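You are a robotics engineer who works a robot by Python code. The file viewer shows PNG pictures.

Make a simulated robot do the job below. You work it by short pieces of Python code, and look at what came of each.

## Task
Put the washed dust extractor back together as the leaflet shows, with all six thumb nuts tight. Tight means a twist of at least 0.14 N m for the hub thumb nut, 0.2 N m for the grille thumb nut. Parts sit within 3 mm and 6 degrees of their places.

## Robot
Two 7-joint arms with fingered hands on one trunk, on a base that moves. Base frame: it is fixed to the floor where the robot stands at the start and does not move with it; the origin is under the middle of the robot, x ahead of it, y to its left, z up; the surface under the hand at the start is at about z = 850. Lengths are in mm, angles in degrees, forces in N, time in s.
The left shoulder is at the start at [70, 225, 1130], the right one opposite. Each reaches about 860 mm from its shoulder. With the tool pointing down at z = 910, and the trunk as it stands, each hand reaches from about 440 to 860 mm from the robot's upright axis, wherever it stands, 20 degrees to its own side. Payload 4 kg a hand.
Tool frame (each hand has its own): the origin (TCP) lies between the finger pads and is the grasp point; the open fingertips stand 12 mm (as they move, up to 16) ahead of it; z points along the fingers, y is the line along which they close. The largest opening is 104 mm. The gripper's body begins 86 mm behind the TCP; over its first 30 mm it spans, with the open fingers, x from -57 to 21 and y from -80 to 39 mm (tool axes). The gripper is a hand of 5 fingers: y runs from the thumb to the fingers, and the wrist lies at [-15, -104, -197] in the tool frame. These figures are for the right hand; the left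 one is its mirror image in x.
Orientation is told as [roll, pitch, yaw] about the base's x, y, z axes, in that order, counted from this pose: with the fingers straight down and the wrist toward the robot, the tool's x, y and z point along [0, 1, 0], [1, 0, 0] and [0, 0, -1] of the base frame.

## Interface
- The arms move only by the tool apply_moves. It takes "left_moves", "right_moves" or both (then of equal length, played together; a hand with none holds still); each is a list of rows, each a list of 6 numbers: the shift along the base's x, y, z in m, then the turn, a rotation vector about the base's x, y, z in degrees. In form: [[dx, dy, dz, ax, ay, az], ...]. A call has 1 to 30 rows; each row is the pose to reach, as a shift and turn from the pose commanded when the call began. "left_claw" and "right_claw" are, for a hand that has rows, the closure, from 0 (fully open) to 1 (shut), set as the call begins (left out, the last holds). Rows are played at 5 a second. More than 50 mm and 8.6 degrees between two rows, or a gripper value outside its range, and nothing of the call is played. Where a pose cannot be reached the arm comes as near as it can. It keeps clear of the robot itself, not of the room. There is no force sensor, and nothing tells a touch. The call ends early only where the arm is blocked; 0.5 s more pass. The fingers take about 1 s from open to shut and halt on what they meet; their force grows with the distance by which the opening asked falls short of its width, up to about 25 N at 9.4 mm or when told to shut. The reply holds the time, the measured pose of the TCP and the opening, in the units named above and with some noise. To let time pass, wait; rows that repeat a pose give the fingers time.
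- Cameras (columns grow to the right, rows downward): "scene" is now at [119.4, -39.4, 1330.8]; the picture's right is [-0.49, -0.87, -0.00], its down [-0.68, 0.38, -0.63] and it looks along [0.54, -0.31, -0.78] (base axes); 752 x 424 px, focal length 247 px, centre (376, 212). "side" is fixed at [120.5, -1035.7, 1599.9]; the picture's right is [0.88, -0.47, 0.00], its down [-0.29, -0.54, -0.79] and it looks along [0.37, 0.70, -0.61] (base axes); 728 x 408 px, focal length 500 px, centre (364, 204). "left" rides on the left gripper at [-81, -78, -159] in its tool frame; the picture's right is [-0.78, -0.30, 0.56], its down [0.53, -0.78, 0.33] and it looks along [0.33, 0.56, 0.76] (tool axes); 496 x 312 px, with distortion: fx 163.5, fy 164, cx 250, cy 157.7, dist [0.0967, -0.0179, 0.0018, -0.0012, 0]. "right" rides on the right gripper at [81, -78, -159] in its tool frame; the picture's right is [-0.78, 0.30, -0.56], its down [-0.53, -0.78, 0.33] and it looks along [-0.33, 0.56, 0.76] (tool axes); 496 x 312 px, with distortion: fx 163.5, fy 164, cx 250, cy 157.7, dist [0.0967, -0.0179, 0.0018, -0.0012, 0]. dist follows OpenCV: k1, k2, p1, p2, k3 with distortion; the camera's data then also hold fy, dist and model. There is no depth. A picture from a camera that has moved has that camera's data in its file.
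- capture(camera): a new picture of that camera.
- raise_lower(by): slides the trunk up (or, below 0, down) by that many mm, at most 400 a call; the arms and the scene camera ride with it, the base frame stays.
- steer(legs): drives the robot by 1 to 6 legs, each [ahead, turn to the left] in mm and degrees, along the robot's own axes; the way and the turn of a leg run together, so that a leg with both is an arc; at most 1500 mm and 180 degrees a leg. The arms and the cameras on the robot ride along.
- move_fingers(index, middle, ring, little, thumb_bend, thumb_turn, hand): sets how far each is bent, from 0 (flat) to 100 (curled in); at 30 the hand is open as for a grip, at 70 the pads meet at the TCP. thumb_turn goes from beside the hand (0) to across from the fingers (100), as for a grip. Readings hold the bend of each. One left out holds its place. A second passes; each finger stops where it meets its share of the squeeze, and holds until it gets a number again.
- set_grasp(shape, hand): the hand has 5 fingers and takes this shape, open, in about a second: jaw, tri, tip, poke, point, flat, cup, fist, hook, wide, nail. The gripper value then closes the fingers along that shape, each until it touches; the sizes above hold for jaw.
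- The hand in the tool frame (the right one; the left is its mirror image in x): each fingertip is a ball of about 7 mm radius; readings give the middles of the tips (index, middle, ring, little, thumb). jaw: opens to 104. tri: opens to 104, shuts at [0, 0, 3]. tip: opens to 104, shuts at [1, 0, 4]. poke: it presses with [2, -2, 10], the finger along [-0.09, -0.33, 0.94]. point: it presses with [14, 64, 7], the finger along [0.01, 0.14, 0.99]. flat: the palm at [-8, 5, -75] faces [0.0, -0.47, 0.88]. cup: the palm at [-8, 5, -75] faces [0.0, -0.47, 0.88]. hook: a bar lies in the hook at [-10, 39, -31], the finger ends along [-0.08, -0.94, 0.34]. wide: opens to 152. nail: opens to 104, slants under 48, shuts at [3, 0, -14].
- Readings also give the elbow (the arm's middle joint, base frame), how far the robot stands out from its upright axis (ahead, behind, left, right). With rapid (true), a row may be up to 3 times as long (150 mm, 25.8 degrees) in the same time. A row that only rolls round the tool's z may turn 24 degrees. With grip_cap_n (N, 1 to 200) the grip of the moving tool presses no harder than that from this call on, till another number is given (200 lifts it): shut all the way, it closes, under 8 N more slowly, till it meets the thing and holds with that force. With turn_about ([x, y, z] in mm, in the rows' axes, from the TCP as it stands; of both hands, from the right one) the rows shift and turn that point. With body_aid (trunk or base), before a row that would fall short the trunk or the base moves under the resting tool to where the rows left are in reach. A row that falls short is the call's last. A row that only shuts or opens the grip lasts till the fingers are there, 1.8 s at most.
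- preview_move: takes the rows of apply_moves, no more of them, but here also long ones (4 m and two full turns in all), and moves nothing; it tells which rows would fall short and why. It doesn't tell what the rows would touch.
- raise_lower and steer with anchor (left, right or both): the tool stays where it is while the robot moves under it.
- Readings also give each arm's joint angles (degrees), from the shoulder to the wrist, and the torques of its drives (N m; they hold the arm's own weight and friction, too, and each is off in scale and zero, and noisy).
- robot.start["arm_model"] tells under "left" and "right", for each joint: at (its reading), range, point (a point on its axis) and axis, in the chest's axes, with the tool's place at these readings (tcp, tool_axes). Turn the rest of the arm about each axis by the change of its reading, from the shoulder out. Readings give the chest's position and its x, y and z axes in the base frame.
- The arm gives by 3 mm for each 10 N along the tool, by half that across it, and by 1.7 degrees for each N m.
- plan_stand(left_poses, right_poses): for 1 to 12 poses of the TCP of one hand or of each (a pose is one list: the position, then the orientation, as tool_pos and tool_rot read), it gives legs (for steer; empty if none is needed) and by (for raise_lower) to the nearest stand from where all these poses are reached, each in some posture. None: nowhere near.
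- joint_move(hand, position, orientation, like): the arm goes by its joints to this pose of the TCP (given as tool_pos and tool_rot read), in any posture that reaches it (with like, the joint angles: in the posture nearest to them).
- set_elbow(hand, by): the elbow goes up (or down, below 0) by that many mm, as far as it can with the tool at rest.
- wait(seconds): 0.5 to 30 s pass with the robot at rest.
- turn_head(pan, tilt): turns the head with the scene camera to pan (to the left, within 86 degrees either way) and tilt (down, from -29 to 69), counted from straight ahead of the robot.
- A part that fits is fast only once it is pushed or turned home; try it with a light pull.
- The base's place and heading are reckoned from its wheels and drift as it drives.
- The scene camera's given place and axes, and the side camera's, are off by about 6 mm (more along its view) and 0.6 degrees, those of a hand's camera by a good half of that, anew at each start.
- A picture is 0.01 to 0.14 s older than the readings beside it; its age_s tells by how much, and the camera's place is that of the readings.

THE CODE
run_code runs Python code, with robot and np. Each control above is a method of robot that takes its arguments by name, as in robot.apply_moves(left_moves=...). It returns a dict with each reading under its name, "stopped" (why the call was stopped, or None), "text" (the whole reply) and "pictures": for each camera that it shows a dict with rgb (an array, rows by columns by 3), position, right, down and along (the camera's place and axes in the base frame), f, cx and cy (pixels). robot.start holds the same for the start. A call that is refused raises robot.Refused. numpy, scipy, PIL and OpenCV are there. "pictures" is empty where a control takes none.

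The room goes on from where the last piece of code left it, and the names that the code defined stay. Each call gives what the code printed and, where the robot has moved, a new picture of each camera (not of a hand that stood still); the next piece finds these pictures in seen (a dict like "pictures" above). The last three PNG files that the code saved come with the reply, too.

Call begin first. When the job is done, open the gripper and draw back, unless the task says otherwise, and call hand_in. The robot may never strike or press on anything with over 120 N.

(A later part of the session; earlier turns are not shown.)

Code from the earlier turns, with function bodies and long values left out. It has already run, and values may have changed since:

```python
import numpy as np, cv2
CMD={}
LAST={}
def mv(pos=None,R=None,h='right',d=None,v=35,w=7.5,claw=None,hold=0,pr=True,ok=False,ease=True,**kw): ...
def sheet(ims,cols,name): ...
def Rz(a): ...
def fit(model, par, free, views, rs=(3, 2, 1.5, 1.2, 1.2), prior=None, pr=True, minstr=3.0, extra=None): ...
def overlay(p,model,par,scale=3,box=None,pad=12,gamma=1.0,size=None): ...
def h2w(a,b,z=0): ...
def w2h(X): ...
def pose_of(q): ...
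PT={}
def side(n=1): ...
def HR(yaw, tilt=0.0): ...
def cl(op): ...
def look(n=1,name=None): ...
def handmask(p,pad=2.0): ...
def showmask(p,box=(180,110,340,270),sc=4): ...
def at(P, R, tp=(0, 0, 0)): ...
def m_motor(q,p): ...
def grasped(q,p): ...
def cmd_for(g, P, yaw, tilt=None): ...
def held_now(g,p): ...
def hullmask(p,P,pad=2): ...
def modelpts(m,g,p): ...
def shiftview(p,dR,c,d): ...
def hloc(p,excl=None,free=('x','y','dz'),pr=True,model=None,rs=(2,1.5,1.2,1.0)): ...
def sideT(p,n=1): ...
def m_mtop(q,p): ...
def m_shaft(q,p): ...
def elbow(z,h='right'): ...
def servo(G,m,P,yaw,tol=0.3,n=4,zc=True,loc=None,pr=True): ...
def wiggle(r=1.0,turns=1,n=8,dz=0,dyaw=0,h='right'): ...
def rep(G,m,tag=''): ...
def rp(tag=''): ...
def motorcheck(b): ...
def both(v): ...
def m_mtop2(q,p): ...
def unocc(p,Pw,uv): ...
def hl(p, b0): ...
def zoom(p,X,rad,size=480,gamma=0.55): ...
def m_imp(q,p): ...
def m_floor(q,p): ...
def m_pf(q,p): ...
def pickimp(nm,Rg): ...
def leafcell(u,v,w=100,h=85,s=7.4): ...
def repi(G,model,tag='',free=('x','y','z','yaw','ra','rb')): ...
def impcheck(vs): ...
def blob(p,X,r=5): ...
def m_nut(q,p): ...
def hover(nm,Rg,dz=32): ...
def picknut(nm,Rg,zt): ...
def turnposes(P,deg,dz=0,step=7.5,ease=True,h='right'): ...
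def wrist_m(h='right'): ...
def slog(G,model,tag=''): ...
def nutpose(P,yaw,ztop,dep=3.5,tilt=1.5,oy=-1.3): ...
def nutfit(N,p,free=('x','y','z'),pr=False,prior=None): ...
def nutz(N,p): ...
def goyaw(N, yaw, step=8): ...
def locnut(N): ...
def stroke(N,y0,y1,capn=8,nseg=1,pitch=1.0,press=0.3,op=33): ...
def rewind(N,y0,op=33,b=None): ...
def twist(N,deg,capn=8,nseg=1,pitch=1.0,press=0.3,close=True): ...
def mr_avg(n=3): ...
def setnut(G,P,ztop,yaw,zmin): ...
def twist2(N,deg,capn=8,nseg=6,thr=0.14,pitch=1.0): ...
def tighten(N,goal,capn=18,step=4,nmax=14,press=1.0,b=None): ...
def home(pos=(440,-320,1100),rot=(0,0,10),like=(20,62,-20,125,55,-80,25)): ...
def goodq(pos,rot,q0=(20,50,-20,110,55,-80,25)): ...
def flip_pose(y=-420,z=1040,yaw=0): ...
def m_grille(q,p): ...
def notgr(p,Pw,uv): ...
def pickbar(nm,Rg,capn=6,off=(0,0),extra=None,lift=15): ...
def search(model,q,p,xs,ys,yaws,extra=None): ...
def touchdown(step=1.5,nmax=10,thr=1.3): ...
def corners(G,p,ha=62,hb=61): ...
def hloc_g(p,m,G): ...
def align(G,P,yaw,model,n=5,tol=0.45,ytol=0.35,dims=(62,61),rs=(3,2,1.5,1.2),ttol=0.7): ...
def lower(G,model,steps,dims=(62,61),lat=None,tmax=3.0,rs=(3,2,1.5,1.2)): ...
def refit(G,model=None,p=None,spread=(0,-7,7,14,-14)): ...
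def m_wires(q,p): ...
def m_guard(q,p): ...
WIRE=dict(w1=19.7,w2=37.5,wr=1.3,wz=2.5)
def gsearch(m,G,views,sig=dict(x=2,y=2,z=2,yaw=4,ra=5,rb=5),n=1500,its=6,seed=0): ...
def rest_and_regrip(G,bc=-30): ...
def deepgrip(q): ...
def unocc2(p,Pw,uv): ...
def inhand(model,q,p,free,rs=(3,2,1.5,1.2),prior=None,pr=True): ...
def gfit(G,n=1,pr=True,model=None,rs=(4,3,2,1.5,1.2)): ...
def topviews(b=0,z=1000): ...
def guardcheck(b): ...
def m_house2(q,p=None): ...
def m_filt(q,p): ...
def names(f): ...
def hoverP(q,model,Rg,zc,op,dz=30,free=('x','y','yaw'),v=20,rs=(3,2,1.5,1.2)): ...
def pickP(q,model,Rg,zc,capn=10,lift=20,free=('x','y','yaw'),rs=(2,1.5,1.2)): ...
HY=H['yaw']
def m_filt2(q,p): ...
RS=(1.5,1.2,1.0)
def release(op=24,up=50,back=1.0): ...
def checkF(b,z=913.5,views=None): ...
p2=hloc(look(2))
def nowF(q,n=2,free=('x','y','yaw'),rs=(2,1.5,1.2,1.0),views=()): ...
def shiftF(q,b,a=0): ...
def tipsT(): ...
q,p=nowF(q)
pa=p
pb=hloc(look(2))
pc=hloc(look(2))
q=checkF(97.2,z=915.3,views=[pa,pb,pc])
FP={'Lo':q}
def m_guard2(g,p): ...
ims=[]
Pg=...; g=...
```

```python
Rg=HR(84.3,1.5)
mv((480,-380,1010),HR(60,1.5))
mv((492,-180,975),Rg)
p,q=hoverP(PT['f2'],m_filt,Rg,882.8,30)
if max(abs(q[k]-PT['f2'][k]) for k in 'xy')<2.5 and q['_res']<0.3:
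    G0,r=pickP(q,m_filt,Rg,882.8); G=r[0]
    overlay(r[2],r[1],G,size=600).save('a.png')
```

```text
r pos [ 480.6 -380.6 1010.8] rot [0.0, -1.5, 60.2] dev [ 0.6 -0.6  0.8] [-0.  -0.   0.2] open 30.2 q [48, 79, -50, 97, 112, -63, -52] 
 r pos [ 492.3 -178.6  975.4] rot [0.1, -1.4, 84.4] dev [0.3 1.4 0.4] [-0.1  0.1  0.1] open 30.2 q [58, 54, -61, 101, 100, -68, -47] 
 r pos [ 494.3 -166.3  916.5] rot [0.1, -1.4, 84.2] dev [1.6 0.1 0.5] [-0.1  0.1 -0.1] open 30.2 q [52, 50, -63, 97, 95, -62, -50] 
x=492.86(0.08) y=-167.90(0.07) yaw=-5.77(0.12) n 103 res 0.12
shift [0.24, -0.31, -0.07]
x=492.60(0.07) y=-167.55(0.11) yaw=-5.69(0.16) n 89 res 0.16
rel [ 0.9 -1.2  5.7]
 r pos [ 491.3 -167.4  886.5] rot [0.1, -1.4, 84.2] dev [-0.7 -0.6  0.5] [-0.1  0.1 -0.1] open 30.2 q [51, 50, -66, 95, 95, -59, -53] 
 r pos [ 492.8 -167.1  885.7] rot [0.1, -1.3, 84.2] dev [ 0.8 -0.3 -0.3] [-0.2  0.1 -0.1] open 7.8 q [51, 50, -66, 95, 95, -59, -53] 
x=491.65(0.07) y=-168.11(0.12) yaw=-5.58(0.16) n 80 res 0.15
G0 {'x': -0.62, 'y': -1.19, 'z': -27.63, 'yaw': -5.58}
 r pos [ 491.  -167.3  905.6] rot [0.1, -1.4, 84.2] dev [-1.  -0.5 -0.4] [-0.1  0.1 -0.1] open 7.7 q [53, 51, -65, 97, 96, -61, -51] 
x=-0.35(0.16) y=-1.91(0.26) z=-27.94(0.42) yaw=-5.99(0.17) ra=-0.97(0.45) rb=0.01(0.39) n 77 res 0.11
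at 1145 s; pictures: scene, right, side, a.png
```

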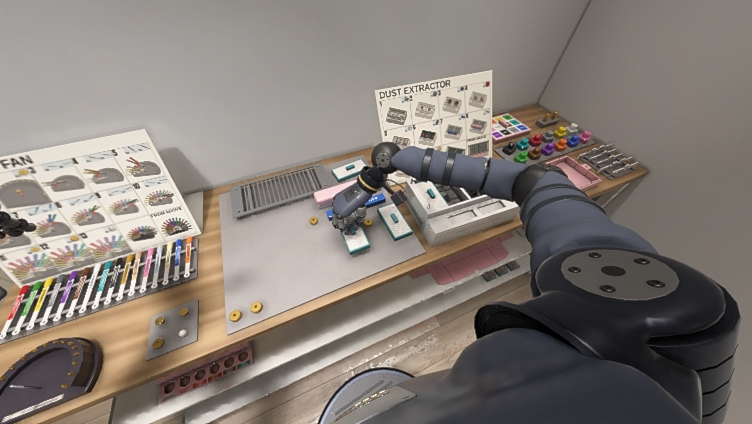

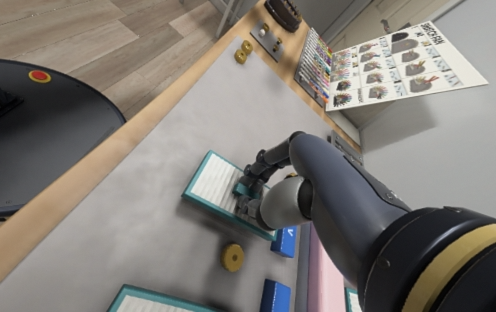

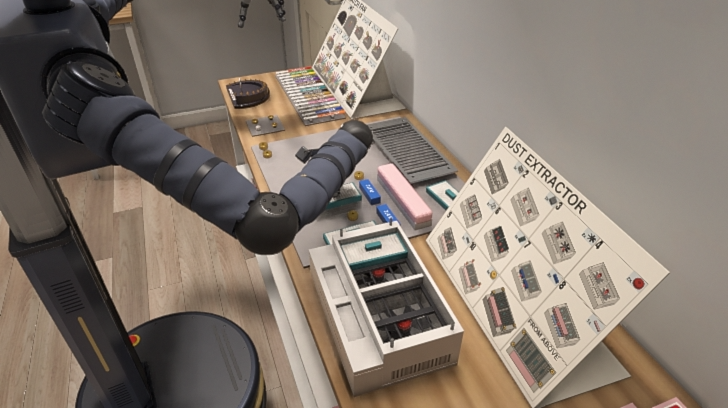

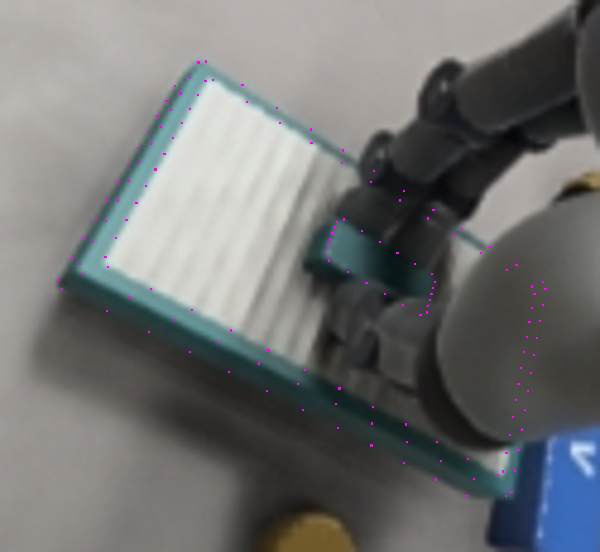

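```python
if '_gfit' not in globals(): _gfit=gfit
def gfit(G,n=1,pr=True,model=None,rs=(4,3,2,1.5,1.2)):
    if G.get('fixz'):
        p=look(n); G1,m=inhand(model,G,p,('x','y','yaw','ra','rb'),rs=rs,prior={'ra':2,'rb':2},pr=pr)
        return G1,m,p
    return _gfit(G,n,pr,model,rs)
def carryF(G,b,yaw,dyaw=0):
    G=dict(G,fixz=True)
    c=CMD['right']; mv(np.array([c[0][0],c[0][1],1018]),c[1],v=25,pr=False)
    c=cmd_for(G,h2w(0,b,988),yaw); mv(c[0],c[1],v=30)
    G=gfit(G,2,model=m_filt2,rs=(2,1.5,1.2,1.0))[0]
    c=cmd_for(G,h2w(0,b,951),yaw); mv(c[0],c[1],v=12,pr=False)
    r=align(G,h2w(0,b,951),yaw,m_filt2,dims=(61,29.65),rs=RS,tol=0.6,ttol=1.2)
    return r
r=carryF(G,35.2,HY-0.3); G=r[0]
overlay(r[2],r[1],G,size=600).save('a.png')
```

```text
r pos [ 455.1 -475.8 1015. ] rot [0.3, -2.4, 81.1] dev [-0.8 -2.  -0.8] [0.2 0.2 0.2] open 7.7 q [58, 78, -57, 76, 123, -87, -87] 
x=-0.05(0.36) y=-2.14(0.28) yaw=-5.96(0.24) ra=-1.26(0.53) rb=-0.07(0.77) n 53 res 0.10
 err [-0.16, 0.2, 0.24] yaw -0.42 tilt [0.1, -0.3] ihz -27.9 res 0.10 n 51
 err [-0.5, 0.04, -0.22] yaw 0.26 tilt [-0.1, 0.3] ihz -27.9 res 0.10 n 51
at 1151 s; pictures: scene, right, side, a.png
```

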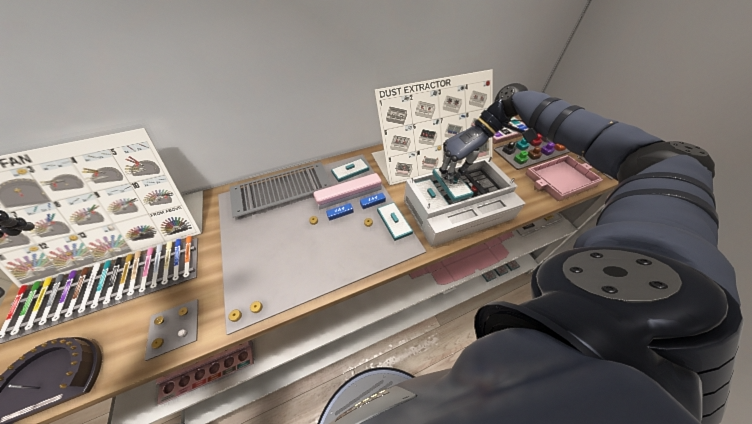

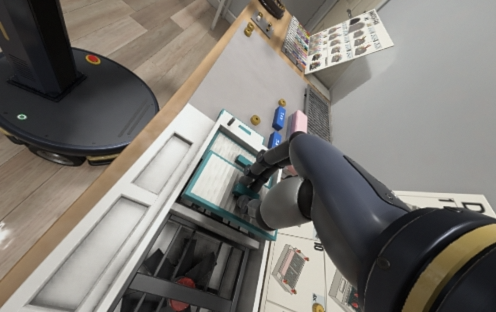

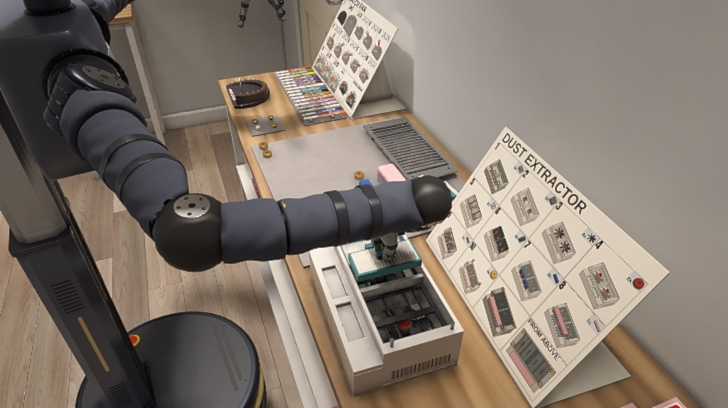

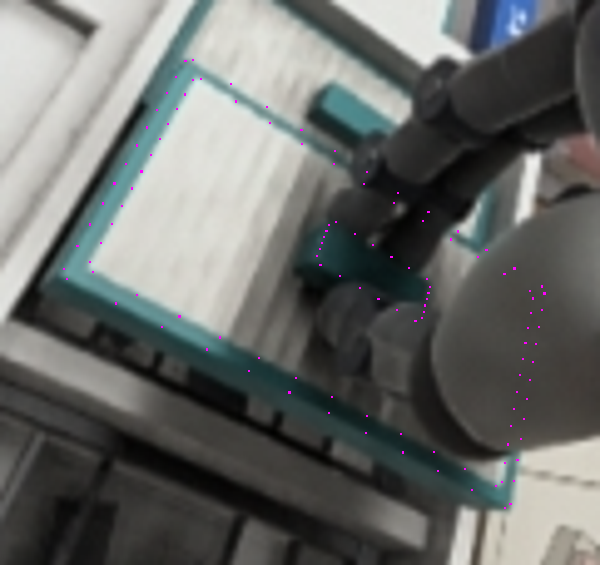

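```python
r=lower(G,m_filt2,[7,8,3.5,3,5,5,2.5],dims=(61,29.65),rs=RS); G=r[0]; print(r[3],r[4])
overlay(r[2],r[1],G,size=600).save('a.png')
```

```text
[0.3, 35.2, 943.7] yaw -0.4 tilt [-0.1, 0.0] dev [ 0.5 -0.5 -0.3] ihz -27.9 res 0.14 n 51 op 7.7
[0.7, 36.0, 935.4] yaw 0.2 tilt [0.3, 0.0] dev [ 1.1  0.3 -0.6] ihz -27.9 res 0.16 n 54 op 6.6
[0.3, 36.1, 932.3] yaw 0.4 tilt [0.5, -0.1] dev [ 0.8  0.5 -0.2] ihz -27.9 res 0.15 n 56 op 6.6
[0.8, 35.9, 929.9] yaw 0.3 tilt [0.4, -0.1] dev [1.2 0.2 0.4] ihz -27.9 res 0.14 n 53 op 6.6
[0.1, 35.8, 923.6] yaw 0.3 tilt [1.6, 1.3] dev [ 0.8 -0.2 -0.9] ihz -27.9 res 0.12 n 55 op 6.6
[0.3, 36.1, 919.3] yaw -0.3 tilt [1.2, 0.5] dev [ 0.8 -0.1 -0.3] ihz -27.9 res 0.19 n 56 op 7.2
[-1.0, 37.1, 916.8] yaw -0.4 tilt [1.0, 1.6] dev [-0.2  0.6 -0.2] ihz -27.9 res 0.11 n 44 op 7.2
[ 454.8 -473.4  916.8] False
at 1159 s; pictures: scene, right, side, a.png
```

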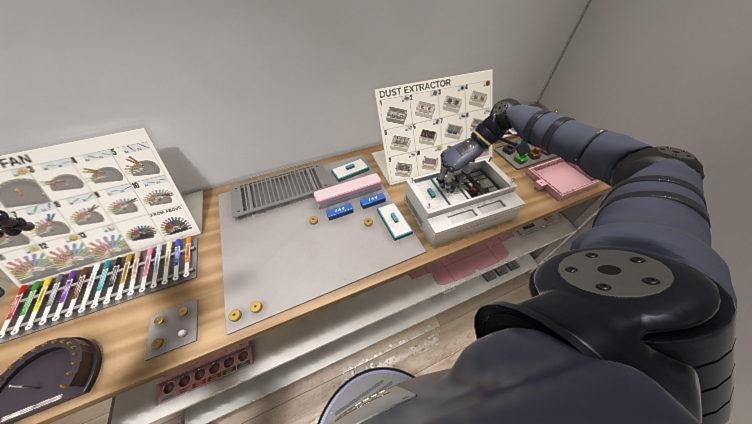

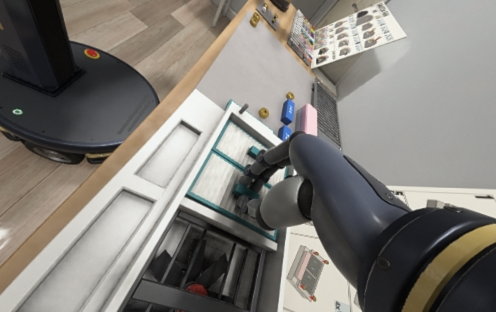

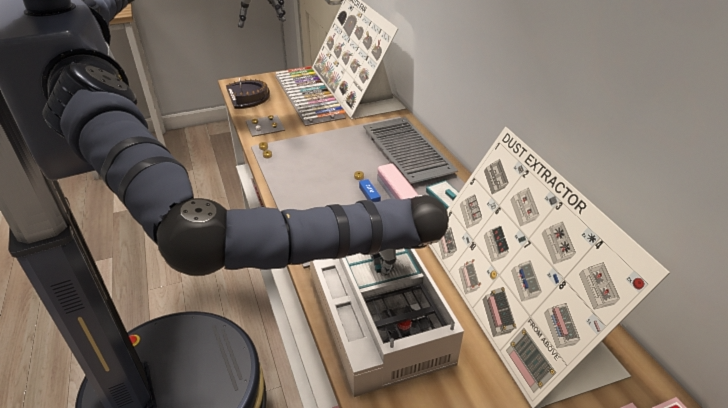

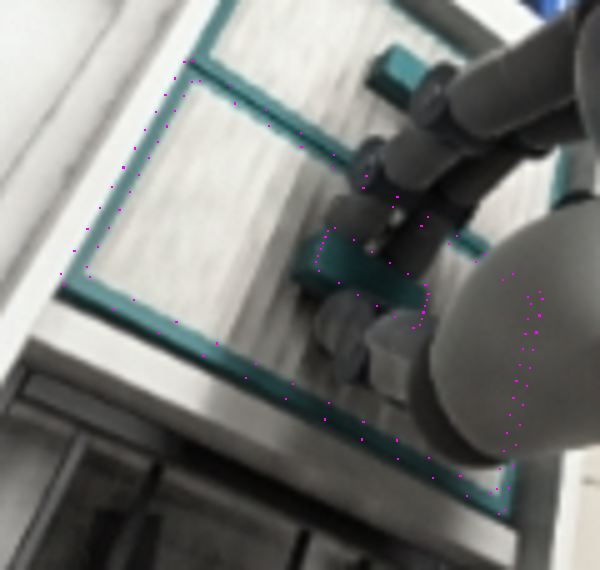

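```python
def seat(nmax=7,step=1.4,thr=3.0):
    for k in range(nmax):
        mv(d=(0,0,-step),v=3,pr=False); p=hloc(look(1),pr=False); dev=p['TP']-CMD['right'][0]
        print('  TP',np.round(p['TP'],1),'dev',np.round(dev,1))
        if dev[2]>thr: return dev[2],p
    return dev[2],p
mv(d=Rz(HY)@np.array([0,-1.5,0]),v=3,pr=False)
dz,p=seat()
mv(d=(0,0,dz+0.7),v=3,pr=False)
mv(d=(0,0,0),claw=cl(18),hold=3)
mv(d=(0,0,8),v=4,pr=False); mv(d=(0,0,35),v=15,pr=False)
pa=hloc(look(2))
mv(h2w(20,20,1005),HR(20),claw=cl(30)); pc=hloc(look(2))
FP['Li']=checkF(35,z=915.6,views=[pa,pc]); FP['Lo']=checkF(97.2,z=915.6,views=[pa,pc])
sheet([overlay(pc,m_filt2,FP[k],size=600) for k in ('Li','Lo')],2,'a.png')
```

```text
TP [ 455.5 -475.   944.2] dev [0.3 0.1 0.6]
  TP [ 455.5 -474.8  944.1] dev [0.4 0.3 2. ]
  TP [ 455.5 -474.8  944.1] dev [0.3 0.3 3.3]
 r pos [ 455.9 -474.7  945.8] rot [0.1, -2.8, 80.7] dev [0.7 0.4 1. ] [-0.   0.1  0.2] open 18.7 q [50, 76, -59, 73, 124, -80, -93] 
hloc [0.19, 0.54, -0.29] dyaw 0.00 n 195 res 0.13
 r pos [ 473.8 -494.9 1005.8] rot [-0.1, -0.1, 20.0] dev [ 1.  -1.3  0.8] [-0.1 -0.1 -0. ] open 29.0 q [46, 94, -56, 99, 103, -44, -20] 
hloc [0.63, -0.06, 0.13] dyaw 0.00 n 281 res 0.17
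x=455.23(0.11) y=-476.46(0.11) z=916.21(0.19) yaw=-9.73(0.09) ra=-0.05(0.34) rb=0.15(0.20) n 176 res 0.12
[ -0.1  34.2 916.2] yaw -0.66
x=466.04(0.12) y=-414.27(0.14) z=915.49(0.24) yaw=-9.98(0.11) ra=-0.32(0.37) rb=0.04(0.20) n 187 res 0.12
[  0.8  97.3 915.5] yaw -0.91
at 1169 s; pictures: scene, right, side, a.png
```

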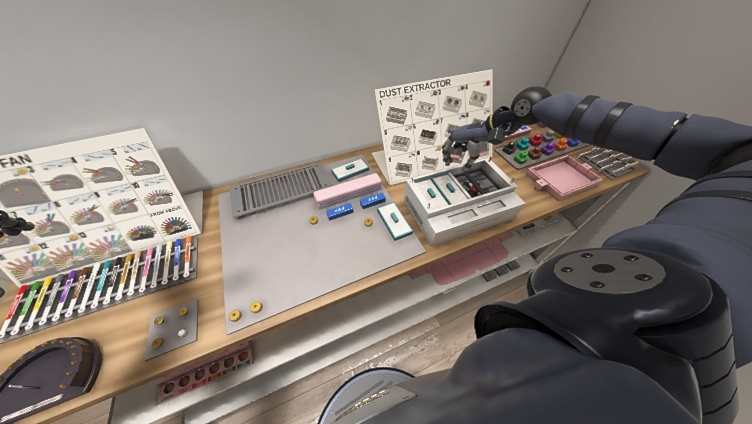

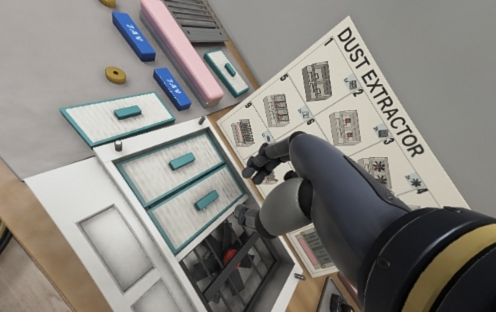

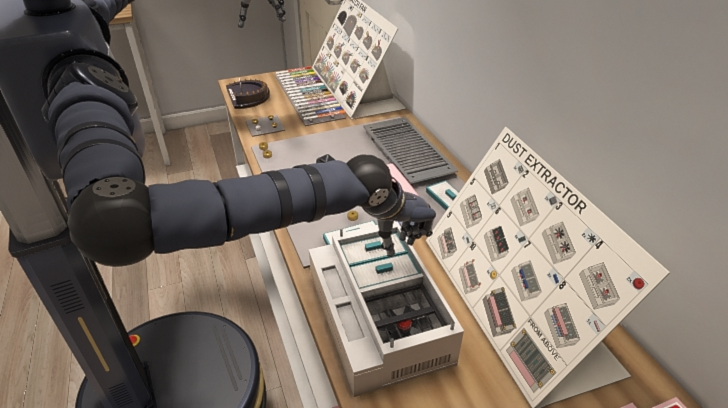

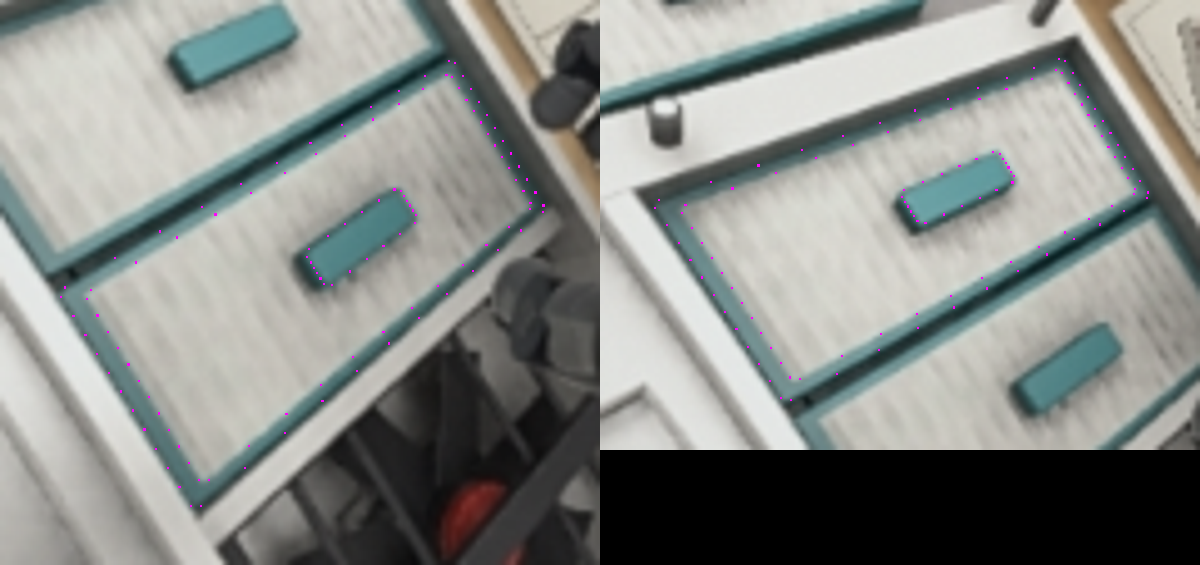

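```python
Rg=HR(84.3,1.5)
mv((480,-380,1010),HR(60,1.5))
mv((480,-298,985),Rg)
p,q=hoverP(PT['f3'],m_filt,Rg,882.8,26,dz=24)
ps=side(2)
sheet([overlay(p,m_filt,q,size=600),zoom(ps,(480,-330,940),110,size=600)],2,'a.png')
```

```text
r pos [ 480.5 -380.3 1010.1] rot [-0.2, -1.2, 60.2] dev [ 0.5 -0.3  0.1] [-0.4 -0.   0.2] open 29.0 q [53, 80, -55, 98, 113, -63, -52] 
 r pos [ 479.7 -298.2  985.1] rot [0.3, -1.2, 84.4] dev [-0.3 -0.2  0.1] [-0.3  0.3  0.1] open 29.0 q [57, 68, -59, 96, 112, -72, -64] 
 r pos [ 478.4 -299.   910.4] rot [0.3, -1.2, 84.4] dev [-1.   0.7  0.4] [-0.3  0.3  0.1] open 26.7 q [50, 65, -61, 92, 110, -66, -71] 
x=479.43(0.07) y=-301.13(0.08) yaw=-5.64(0.12) n 102 res 0.11
shift [0.08, -0.25, 0.06]
at 1174 s; pictures: scene, right, side, a.png
```

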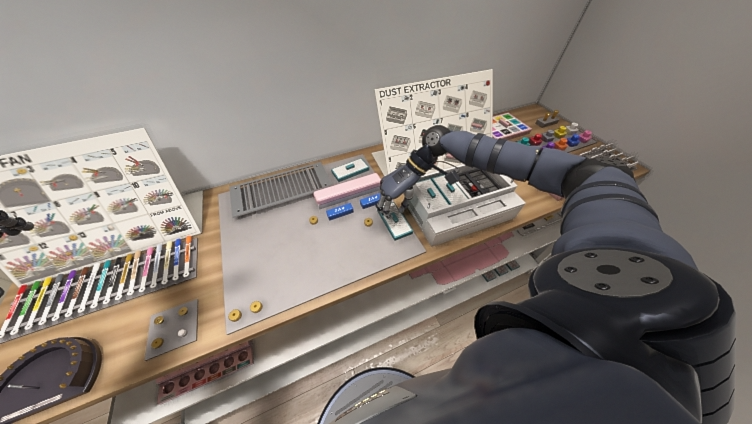

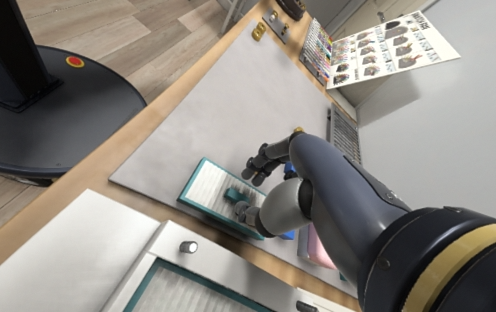

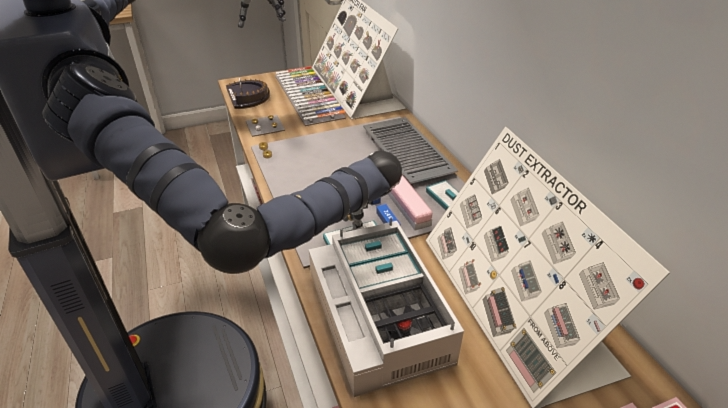

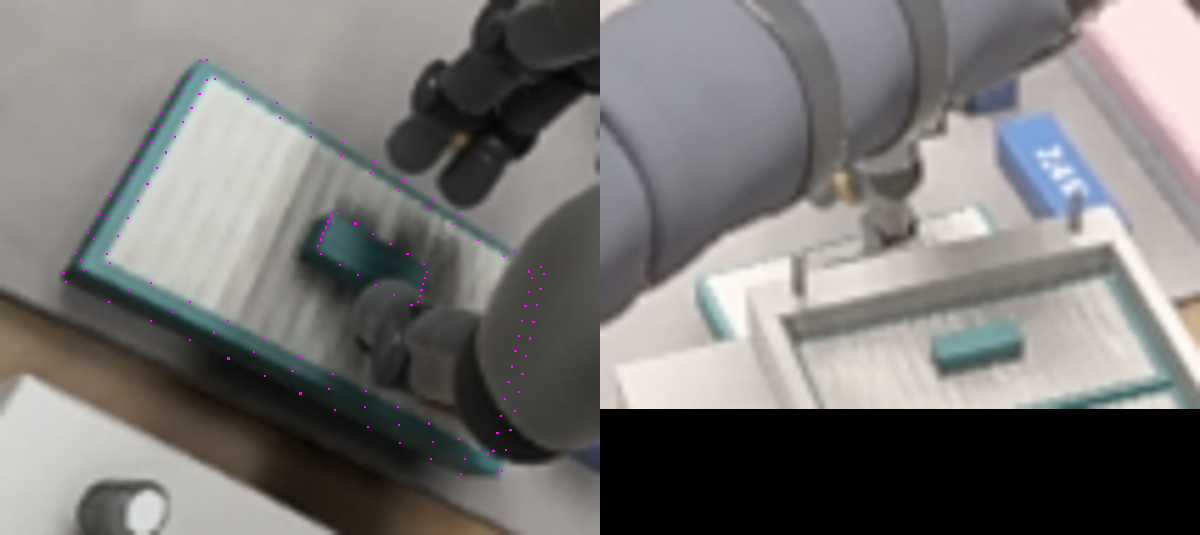

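```python
G0,r=pickP(q,m_filt,Rg,882.8); G=r[0]
if abs(G['z']+28)<1.5 and abs(G['ra'])<3 and abs(G['rb'])<3:
    r=carryF(G,-34.9,HY); G=r[0]
overlay(r[2],r[1],G,size=600).save('a.png')
```

```text
x=478.24(0.06) y=-301.52(0.11) yaw=-5.76(0.15) n 90 res 0.10
rel [ 0.1 -1.6  6.5]
 r pos [ 480.4 -300.5  886. ] rot [0.2, -1.4, 84.3] dev [ 0.9 -0.6 -0. ] [-0.1  0.2  0. ] open 26.7 q [48, 63, -61, 90, 109, -64, -73] 
 r pos [ 480.  -300.5  886.5] rot [0.2, -1.4, 84.3] dev [ 0.5 -0.6  0.5] [-0.1  0.2  0. ] open 5.1 q [48, 63, -61, 90, 109, -64, -73] 
x=478.82(0.06) y=-301.63(0.10) yaw=-5.39(0.14) n 77 res 0.08
G0 {'x': -0.61, 'y': -1.65, 'z': -27.84, 'yaw': -5.39}
 r pos [ 478.2 -300.7  905.6] rot [0.2, -1.4, 84.3] dev [-1.3 -0.8 -0.4] [-0.1  0.2  0. ] open 5.0 q [49, 65, -60, 91, 110, -66, -71] 
x=-1.05(0.16) y=-1.78(0.26) z=-28.35(0.42) yaw=-4.90(0.17) ra=-0.47(0.47) rb=1.03(0.38) n 74 res 0.08
 r pos [ 445.2 -543.3 1017.7] rot [-0.8, -1.9, 80.3] dev [ 0.1 -0.4  1.5] [0.1 0.1 0.2] open 5.0 q [54, 77, -49, 63, 120, -95, -96] 
x=-1.07(0.41) y=-1.73(0.30) yaw=-4.75(0.25) ra=-0.19(0.58) rb=1.53(0.86) n 50 res 0.14
 err [-0.21, -0.29, 0.96] yaw -0.11 tilt [-0.3, -0.5] ihz -28.4 res 0.15 n 52
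at 1185 s; pictures: scene, right, side, a.png
```

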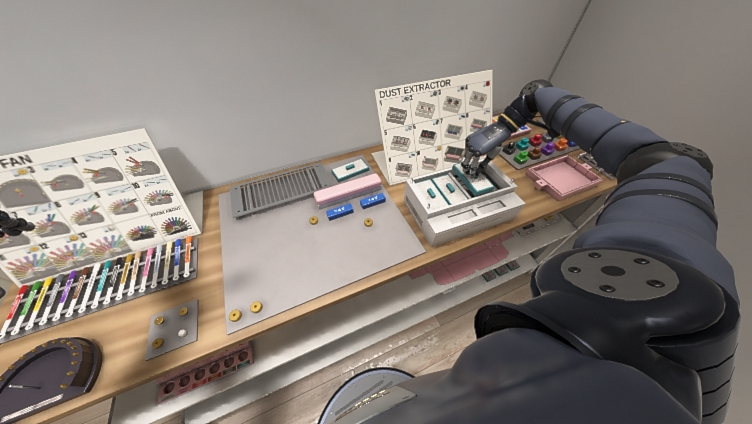

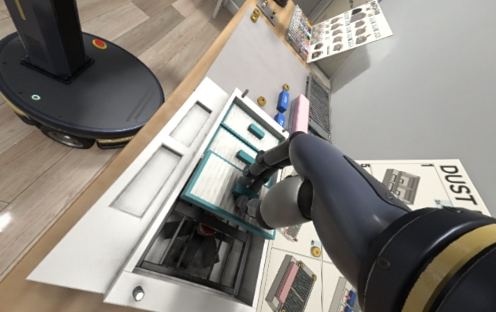

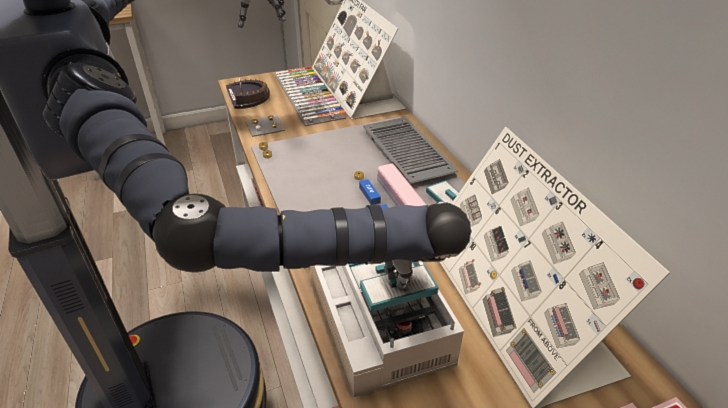

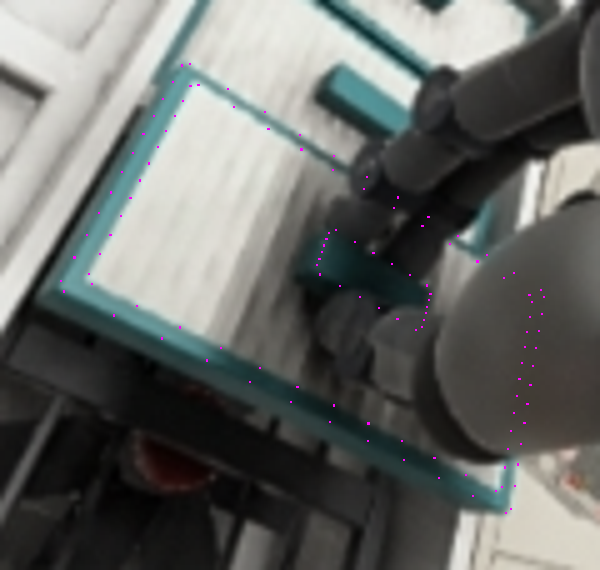

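```python
mv(d=Rz(HY)@np.array([0,-1.2,0]),v=3,pr=False)
r=lower(G,m_filt2,[8,8,6,6,5],dims=(61,29.65),rs=RS); G=r[0]; print(r[3],r[4])
overlay(r[2],r[1],G,size=600).save('a.png')
```

```text
[0.3, -36.3, 942.9] yaw -2.2 tilt [-1.1, -0.7] dev [ 0.1 -0.   0.1] ihz -28.4 res 0.15 n 50 op 7.2
[-0.7, -34.7, 935.7] yaw -0.4 tilt [0.9, 2.8] dev [-0.4  0.1  0.9] ihz -28.4 res 0.10 n 44 op 7.4
[-2.0, -33.5, 930.0] yaw 1.8 tilt [1.5, 2.1] dev [-1.   0.5  1.2] ihz -28.4 res 0.26 n 46 op 6.9
[-1.9, -33.3, 929.3] yaw 1.1 tilt [0.8, 2.5] dev [-1.3  0.5  6.5] ihz -28.4 res 0.26 n 47 op 7.1
[ 442.8 -542.8  929.3] True
at 1191 s; pictures: scene, right, side, a.png
```

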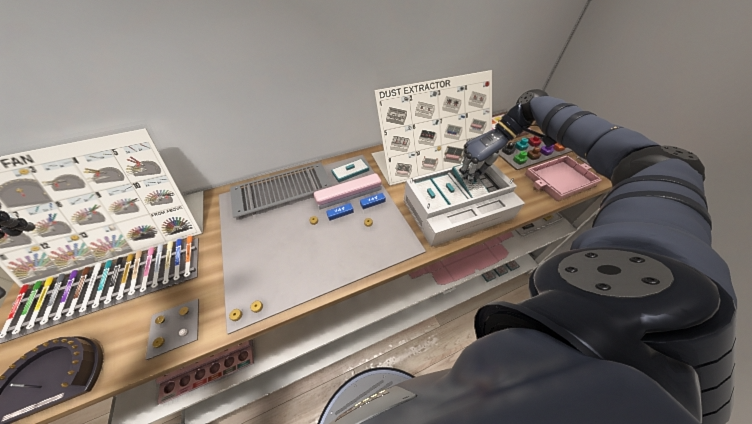

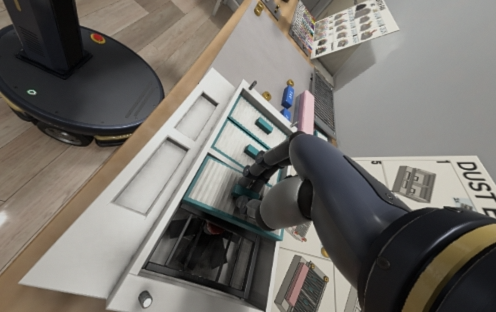

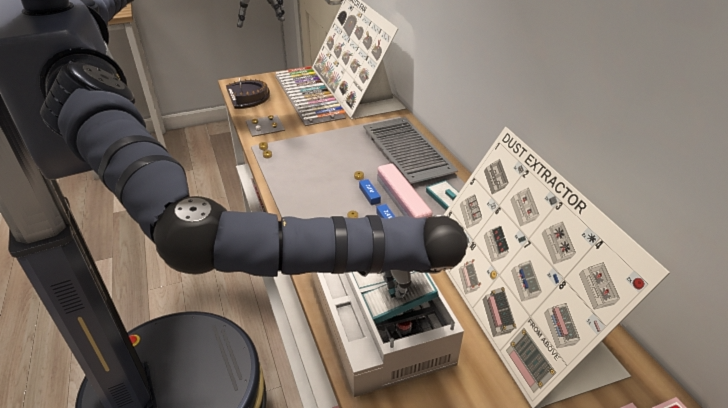

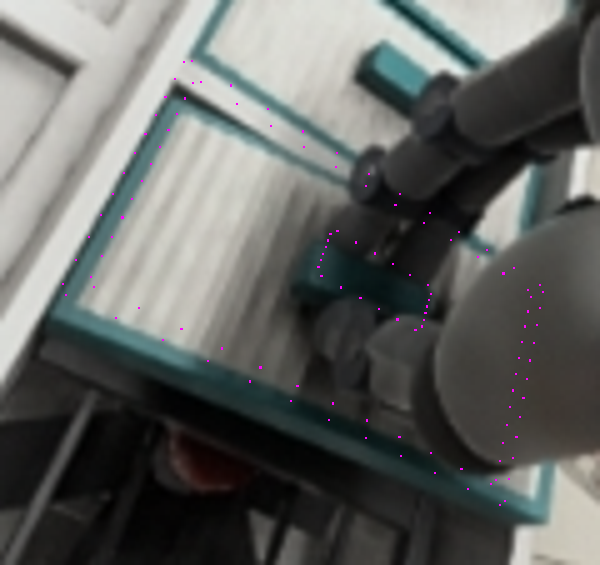

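```python
mv(d=(0,0,6.5),v=5)
p=look(3); pl=hloc(p)
best=None
for rb in (-16,-14,-12,-10,10,12,14,16):
    Gt=dict(G,rb=rb,ra=0,yaw=-5)
    G1,m=inhand(m_filt2,Gt,p,('x','y','z','yaw','ra','rb'),rs=(4,3,2,1.5,1.2),prior={'z':1.5,'ra':5,'rb':5},pr=False)
    X,e=held_now(G1,pl); print(rb,np.round(w2h(X),1),np.round(e,1),'res %.2f n %d'%(G1['_res'],G1['_n']))
    if best is None or G1['_n']/(0.1+G1['_res'])>best[0]: best=(G1['_n']/(0.1+G1['_res']),G1,m)
G=best[1]; m=best[2]
ps=side(2)
sheet([overlay(p,m,G,size=700),zoom(ps,h2w(0,-35,940),90,size=700)],2,'a.png')
print(corners(G,pl,61,29.65))
```

```text
r pos [ 442.4 -542.8  958.9] rot [-1.5, -1.5, 80.3] dev [-2.3  1.1  1.2] [-0.  -0.1  0.3] open 5.7 q [50, 76, -55, 61, 123, -88, -102] 
hloc [0.0, 0.1, 0.2] dyaw 0.00 n 290 res 0.21
-16 [ -6.2 -36.  930.7] [-14.5 -14.5   4.7] res 0.24 n 35
-14 [ -3.1 -35.7 929.8] [-11.5  -8.7   3.1] res 0.21 n 28
-12 [ -2.  -31.4 930.1] [ -8.  -11.1   4.6] res 0.17 n 30
-10 [ -2.7 -31.9 930.3] [ -7.7 -10.    3.7] res 0.17 n 28
10 [ -2.3 -31.3 931.8] [-3.9  6.7  7.2] res 0.19 n 43
12 [ -2.5 -31.5 932. ] [-3.9  6.9  6.7] res 0.20 n 44
14 [  4.1 -31.7 930. ] [-9.   2.4  5.6] res 0.30 n 34
16 [  1.4 -31.  930.7] [-2.9  8.9  5.9] res 0.21 n 38
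[[ 55.8   3.5 928.4]
 [ 60.3 -55.2 921. ]
 [-64.8  -7.4 942.6]
 [-60.4 -66.1 935.2]]
at 1192 s; pictures: scene, side, a.png
```

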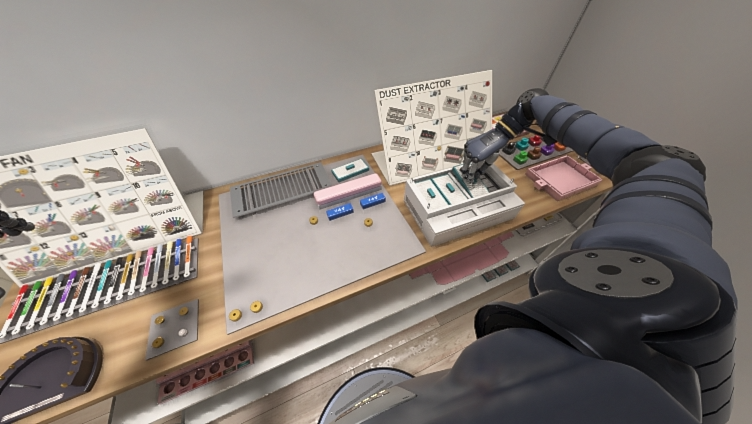

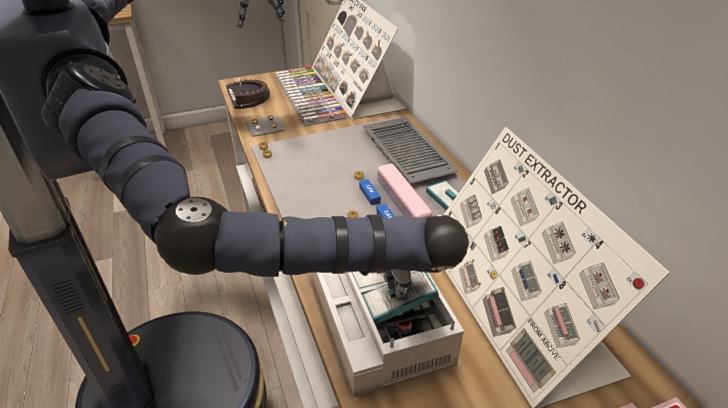

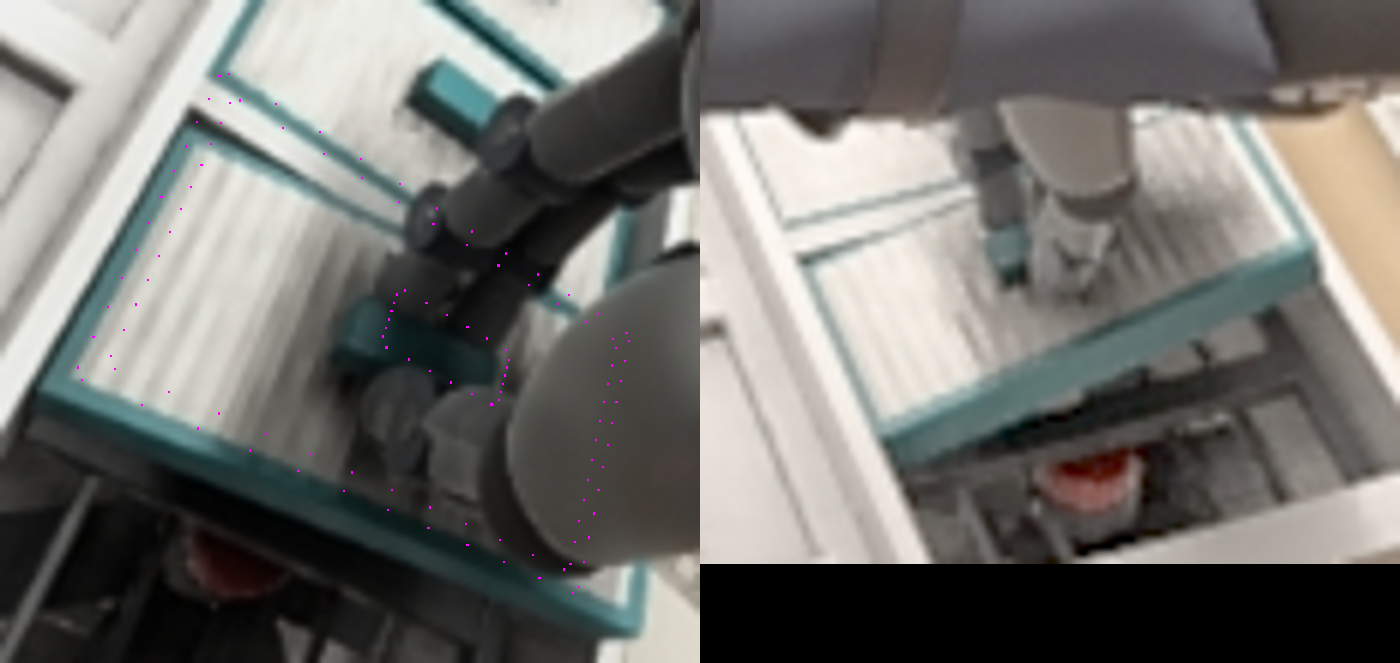

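```python
res=[]
for a in (2,4,6,8):
  for b in (-37,-35):
    P=h2w(a,b,930.5); q=dict(PT['f2'],x=P[0],y=P[1],z=930.5,yaw=HY,ra=0,rb=-14)
    q=fit(m_filt2,q,['x','y','z','yaw','ra','rb'],[pl],rs=(3,2,1.5,1.2,1.0),extra=unocc2,prior={'z':1,'ra':3,'rb':2},pr=False)
    res.append(q); print(a,b,np.round(w2h((q['x'],q['y'],q['z'])),1),[round(float(v),1) for v in (q['yaw']-HY,q['ra'],q['rb'])],'res %.2f n %d'%(q['_res'],q['_n']))
q=max(res,key=lambda q:q['_n']/(0.1+q['_res']))
def cornersW(q,ha,hb,zs=(0,)):
    R,t=pose_of(q); return np.round([w2h(t+R@np.array([sa*ha,sb*hb,z])) for z in zs for sa in (1,-1) for sb in (1,-1)],1)
print(cornersW(q,61,29.65,(0,15.6)))
overlay(pl,m_filt2,q,size=700).save('a.png')
```

```text
2 -37 [  0.7 -36.4 930.1] [-0.0, 0.5, -15.8] res 0.06 n 42
2 -35 [  0.1 -37.7 929.9] [-4.6, -0.9, -14.8] res 0.31 n 35
4 -37 [  4.  -36.4 930. ] [0.3, -0.1, -14.1] res 0.18 n 58
4 -35 [  3.4 -34.5 930.8] [1.1, 5.6, -12.5] res 0.17 n 52
6 -37 [  3.9 -36.4 930. ] [0.3, -0.1, -13.7] res 0.17 n 58
6 -35 [  3.3 -35.1 932.3] [1.0, 5.0, -13.1] res 0.17 n 54
8 -37 [  7.3 -35.7 929.8] [0.5, 0.6, -14.7] res 0.17 n 56
8 -35 [  7.2 -35.9 930.2] [0.4, 0.3, -14.5] res 0.17 n 54
[[ 59.3  -6.9 947. ]
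 [ 59.4 -66.2 946.5]
 [-58.   -6.7 913.7]
 [-58.  -66.  913.2]
 [ 55.1  -7.  962. ]
 [ 55.1 -66.3 961.5]
 [-62.3  -6.8 928.7]
 [-62.2 -66.1 928.2]]
at 1192 s; pictures: a.png
```

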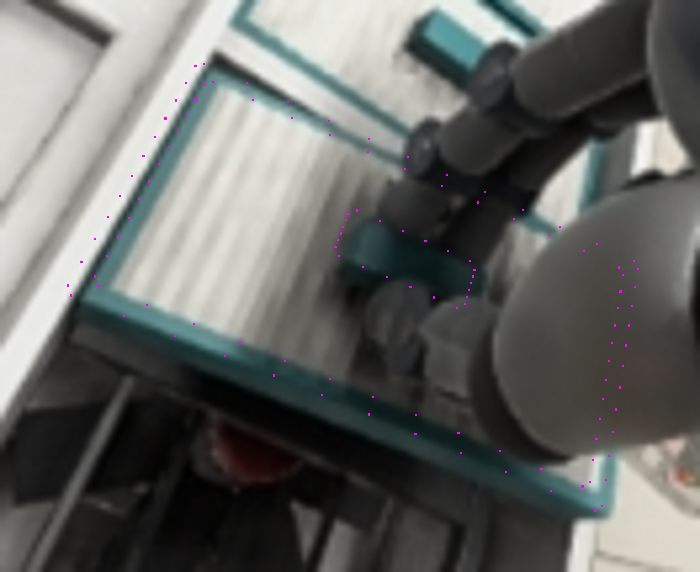

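```python
q=res[-1]; print(cornersW(q,61,29.65,(0,15.6)))
im0=overlay(pl,m_filt2,q,size=600)
mv(d=Rz(HY)@np.array([-5.3,0,0]),v=2)
pl=hloc(look(3))
res2=[]
for a in (1,2.5,4):
    P=h2w(a,-35.9,930.2); q=dict(PT['f2'],x=P[0],y=P[1],z=930.2,yaw=HY,ra=0,rb=-14.3)
    q=fit(m_filt2,q,['x','y','z','yaw','ra','rb'],[pl],rs=(2,1.5,1.2,1.0),extra=unocc2,prior={'z':0.5,'ra':2,'rb':1},pr=False)
    res2.append(q); print(a,np.round(w2h((q['x'],q['y'],q['z'])),1),[round(float(v),1) for v in (q['yaw']-HY,q['ra'],q['rb'])],'res %.2f n %d'%(q['_res'],q['_n']))
q=res2[1]; print(cornersW(q,61,29.65,(0,15.6)))
ps=side(2)
sheet([im0,overlay(pl,m_filt2,q,size=600),zoom(ps,h2w(0,-35,940),90,size=600)],3,'a.png')
```

```text
[[ 66.   -5.9 945.7]
 [ 66.5 -65.2 945.4]
 [-52.1  -6.7 915.1]
 [-51.6 -66.  914.8]
 [ 62.1  -6.  960.8]
 [ 62.5 -65.3 960.5]
 [-56.   -6.8 930.2]
 [-55.5 -66.1 929.9]]
 r pos [ 441.5 -542.5  959.5] rot [-1.3, -1.6, 80.2] dev [2.1 0.6 1.8] [0.1 0.1 0.2] open 5.7 q [49, 77, -55, 62, 123, -87, -102] 
hloc [0.95, -0.08, -0.33] dyaw 0.00 n 276 res 0.17
1 [  2.2 -35.2 930.1] [1.8, -0.3, -13.3] res 0.21 n 41
2.5 [  2.2 -35.2 930.1] [1.8, -0.4, -13.2] res 0.21 n 41
4 [  2.2 -35.1 930.1] [1.8, -0.2, -13.3] res 0.20 n 41
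[[ 60.7  -3.7 943.8]
 [ 62.5 -62.9 944.2]
 [-58.1  -7.5 916. ]
 [-56.2 -66.8 916.4]
 [ 57.1  -3.7 959. ]
 [ 58.9 -62.9 959.4]
 [-61.6  -7.5 931.2]
 [-59.8 -66.8 931.6]]
at 1193 s; pictures: scene, side, a.png
```

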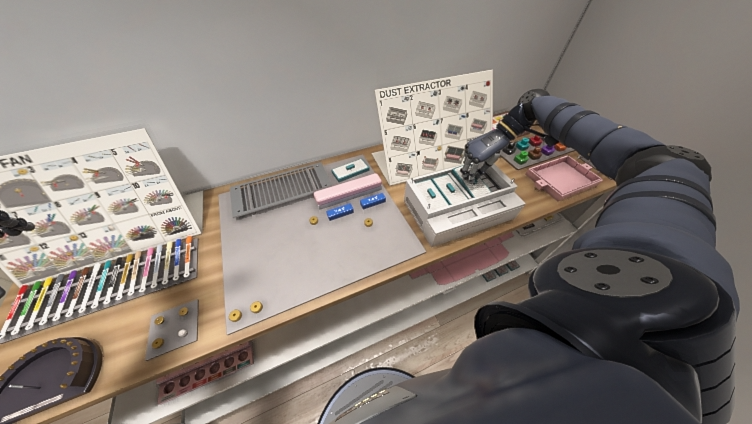

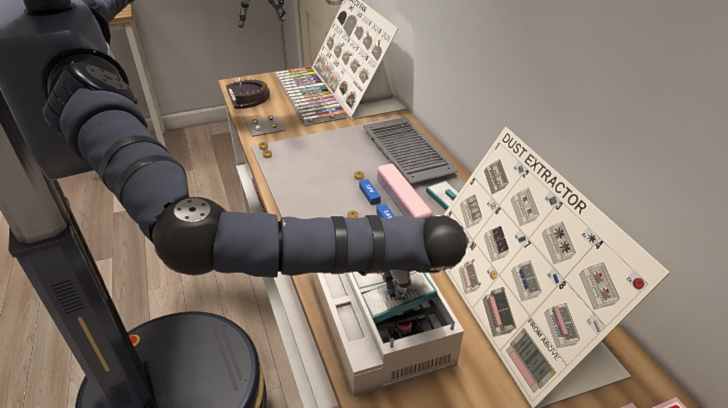

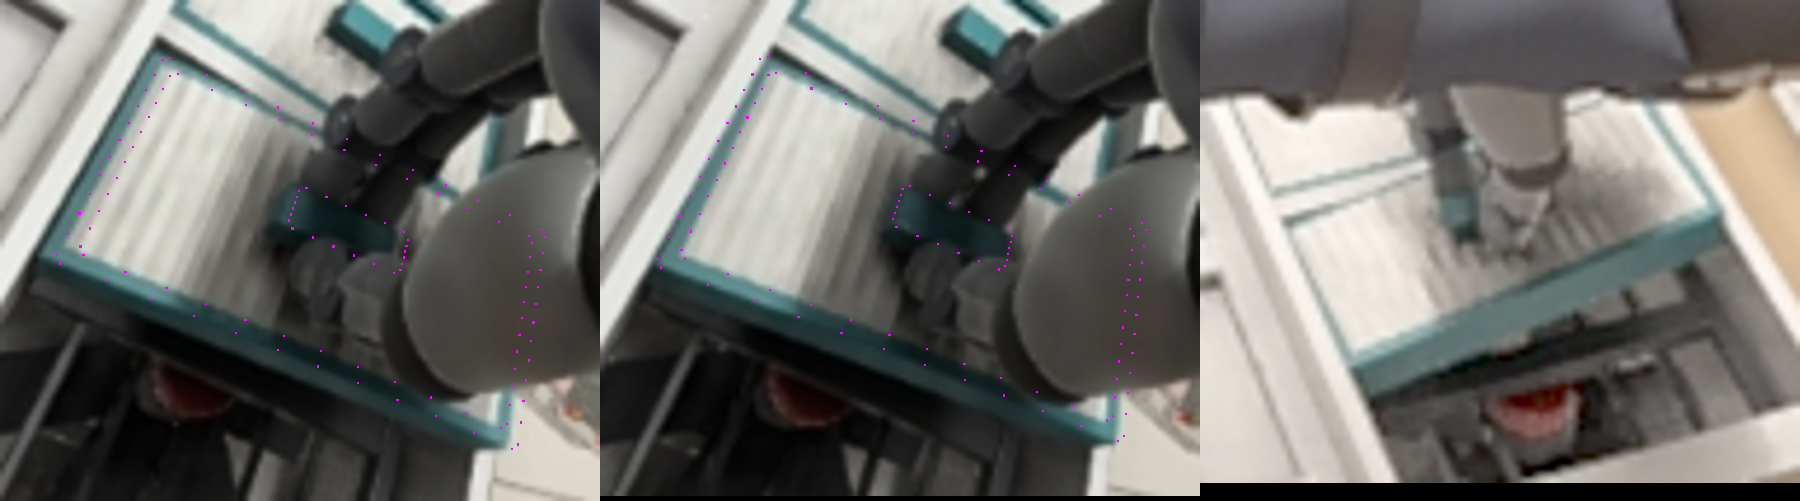

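```python
def step(da,db,dz,n=1):
    mv(d=Rz(HY)@np.array([da,db,dz]),v=3,pr=False)
    p=hloc(look(n),pr=False); dev=Rz(-HY)@(p['TP']-CMD['right'][0])
    print('TP',np.round(w2h(p['TP']),1),'dev',np.round(dev,1),'op',LAST['right_opening'])
    return p,dev
p,dev=step(2.0,-0.5,0)
for k in range(3):
    p,dev=step(0.5,0,-1.6)
    if dev[2]>3: break
ps=side(2)
sheet([zoom(p,h2w(0,-35,935),75,size=700,gamma=0.8),zoom(ps,h2w(0,-35,940),90,size=700)],2,'a.png')
```

```text
TP [ -2.3 -34.5 956.6] dev [ 0.9  0.1 -1.1] op 5.7
TP [ -2.3 -34.7 955.7] dev [ 0.3 -0.1 -0.4] op 5.7
TP [ -2.  -34.6 954.4] dev [ 0.1  0.  -0.1] op 5.4
TP [ -1.6 -34.8 952.7] dev [ 0.1 -0.2 -0.2] op 5.4
at 1195 s; pictures: scene, right, side, a.png
```

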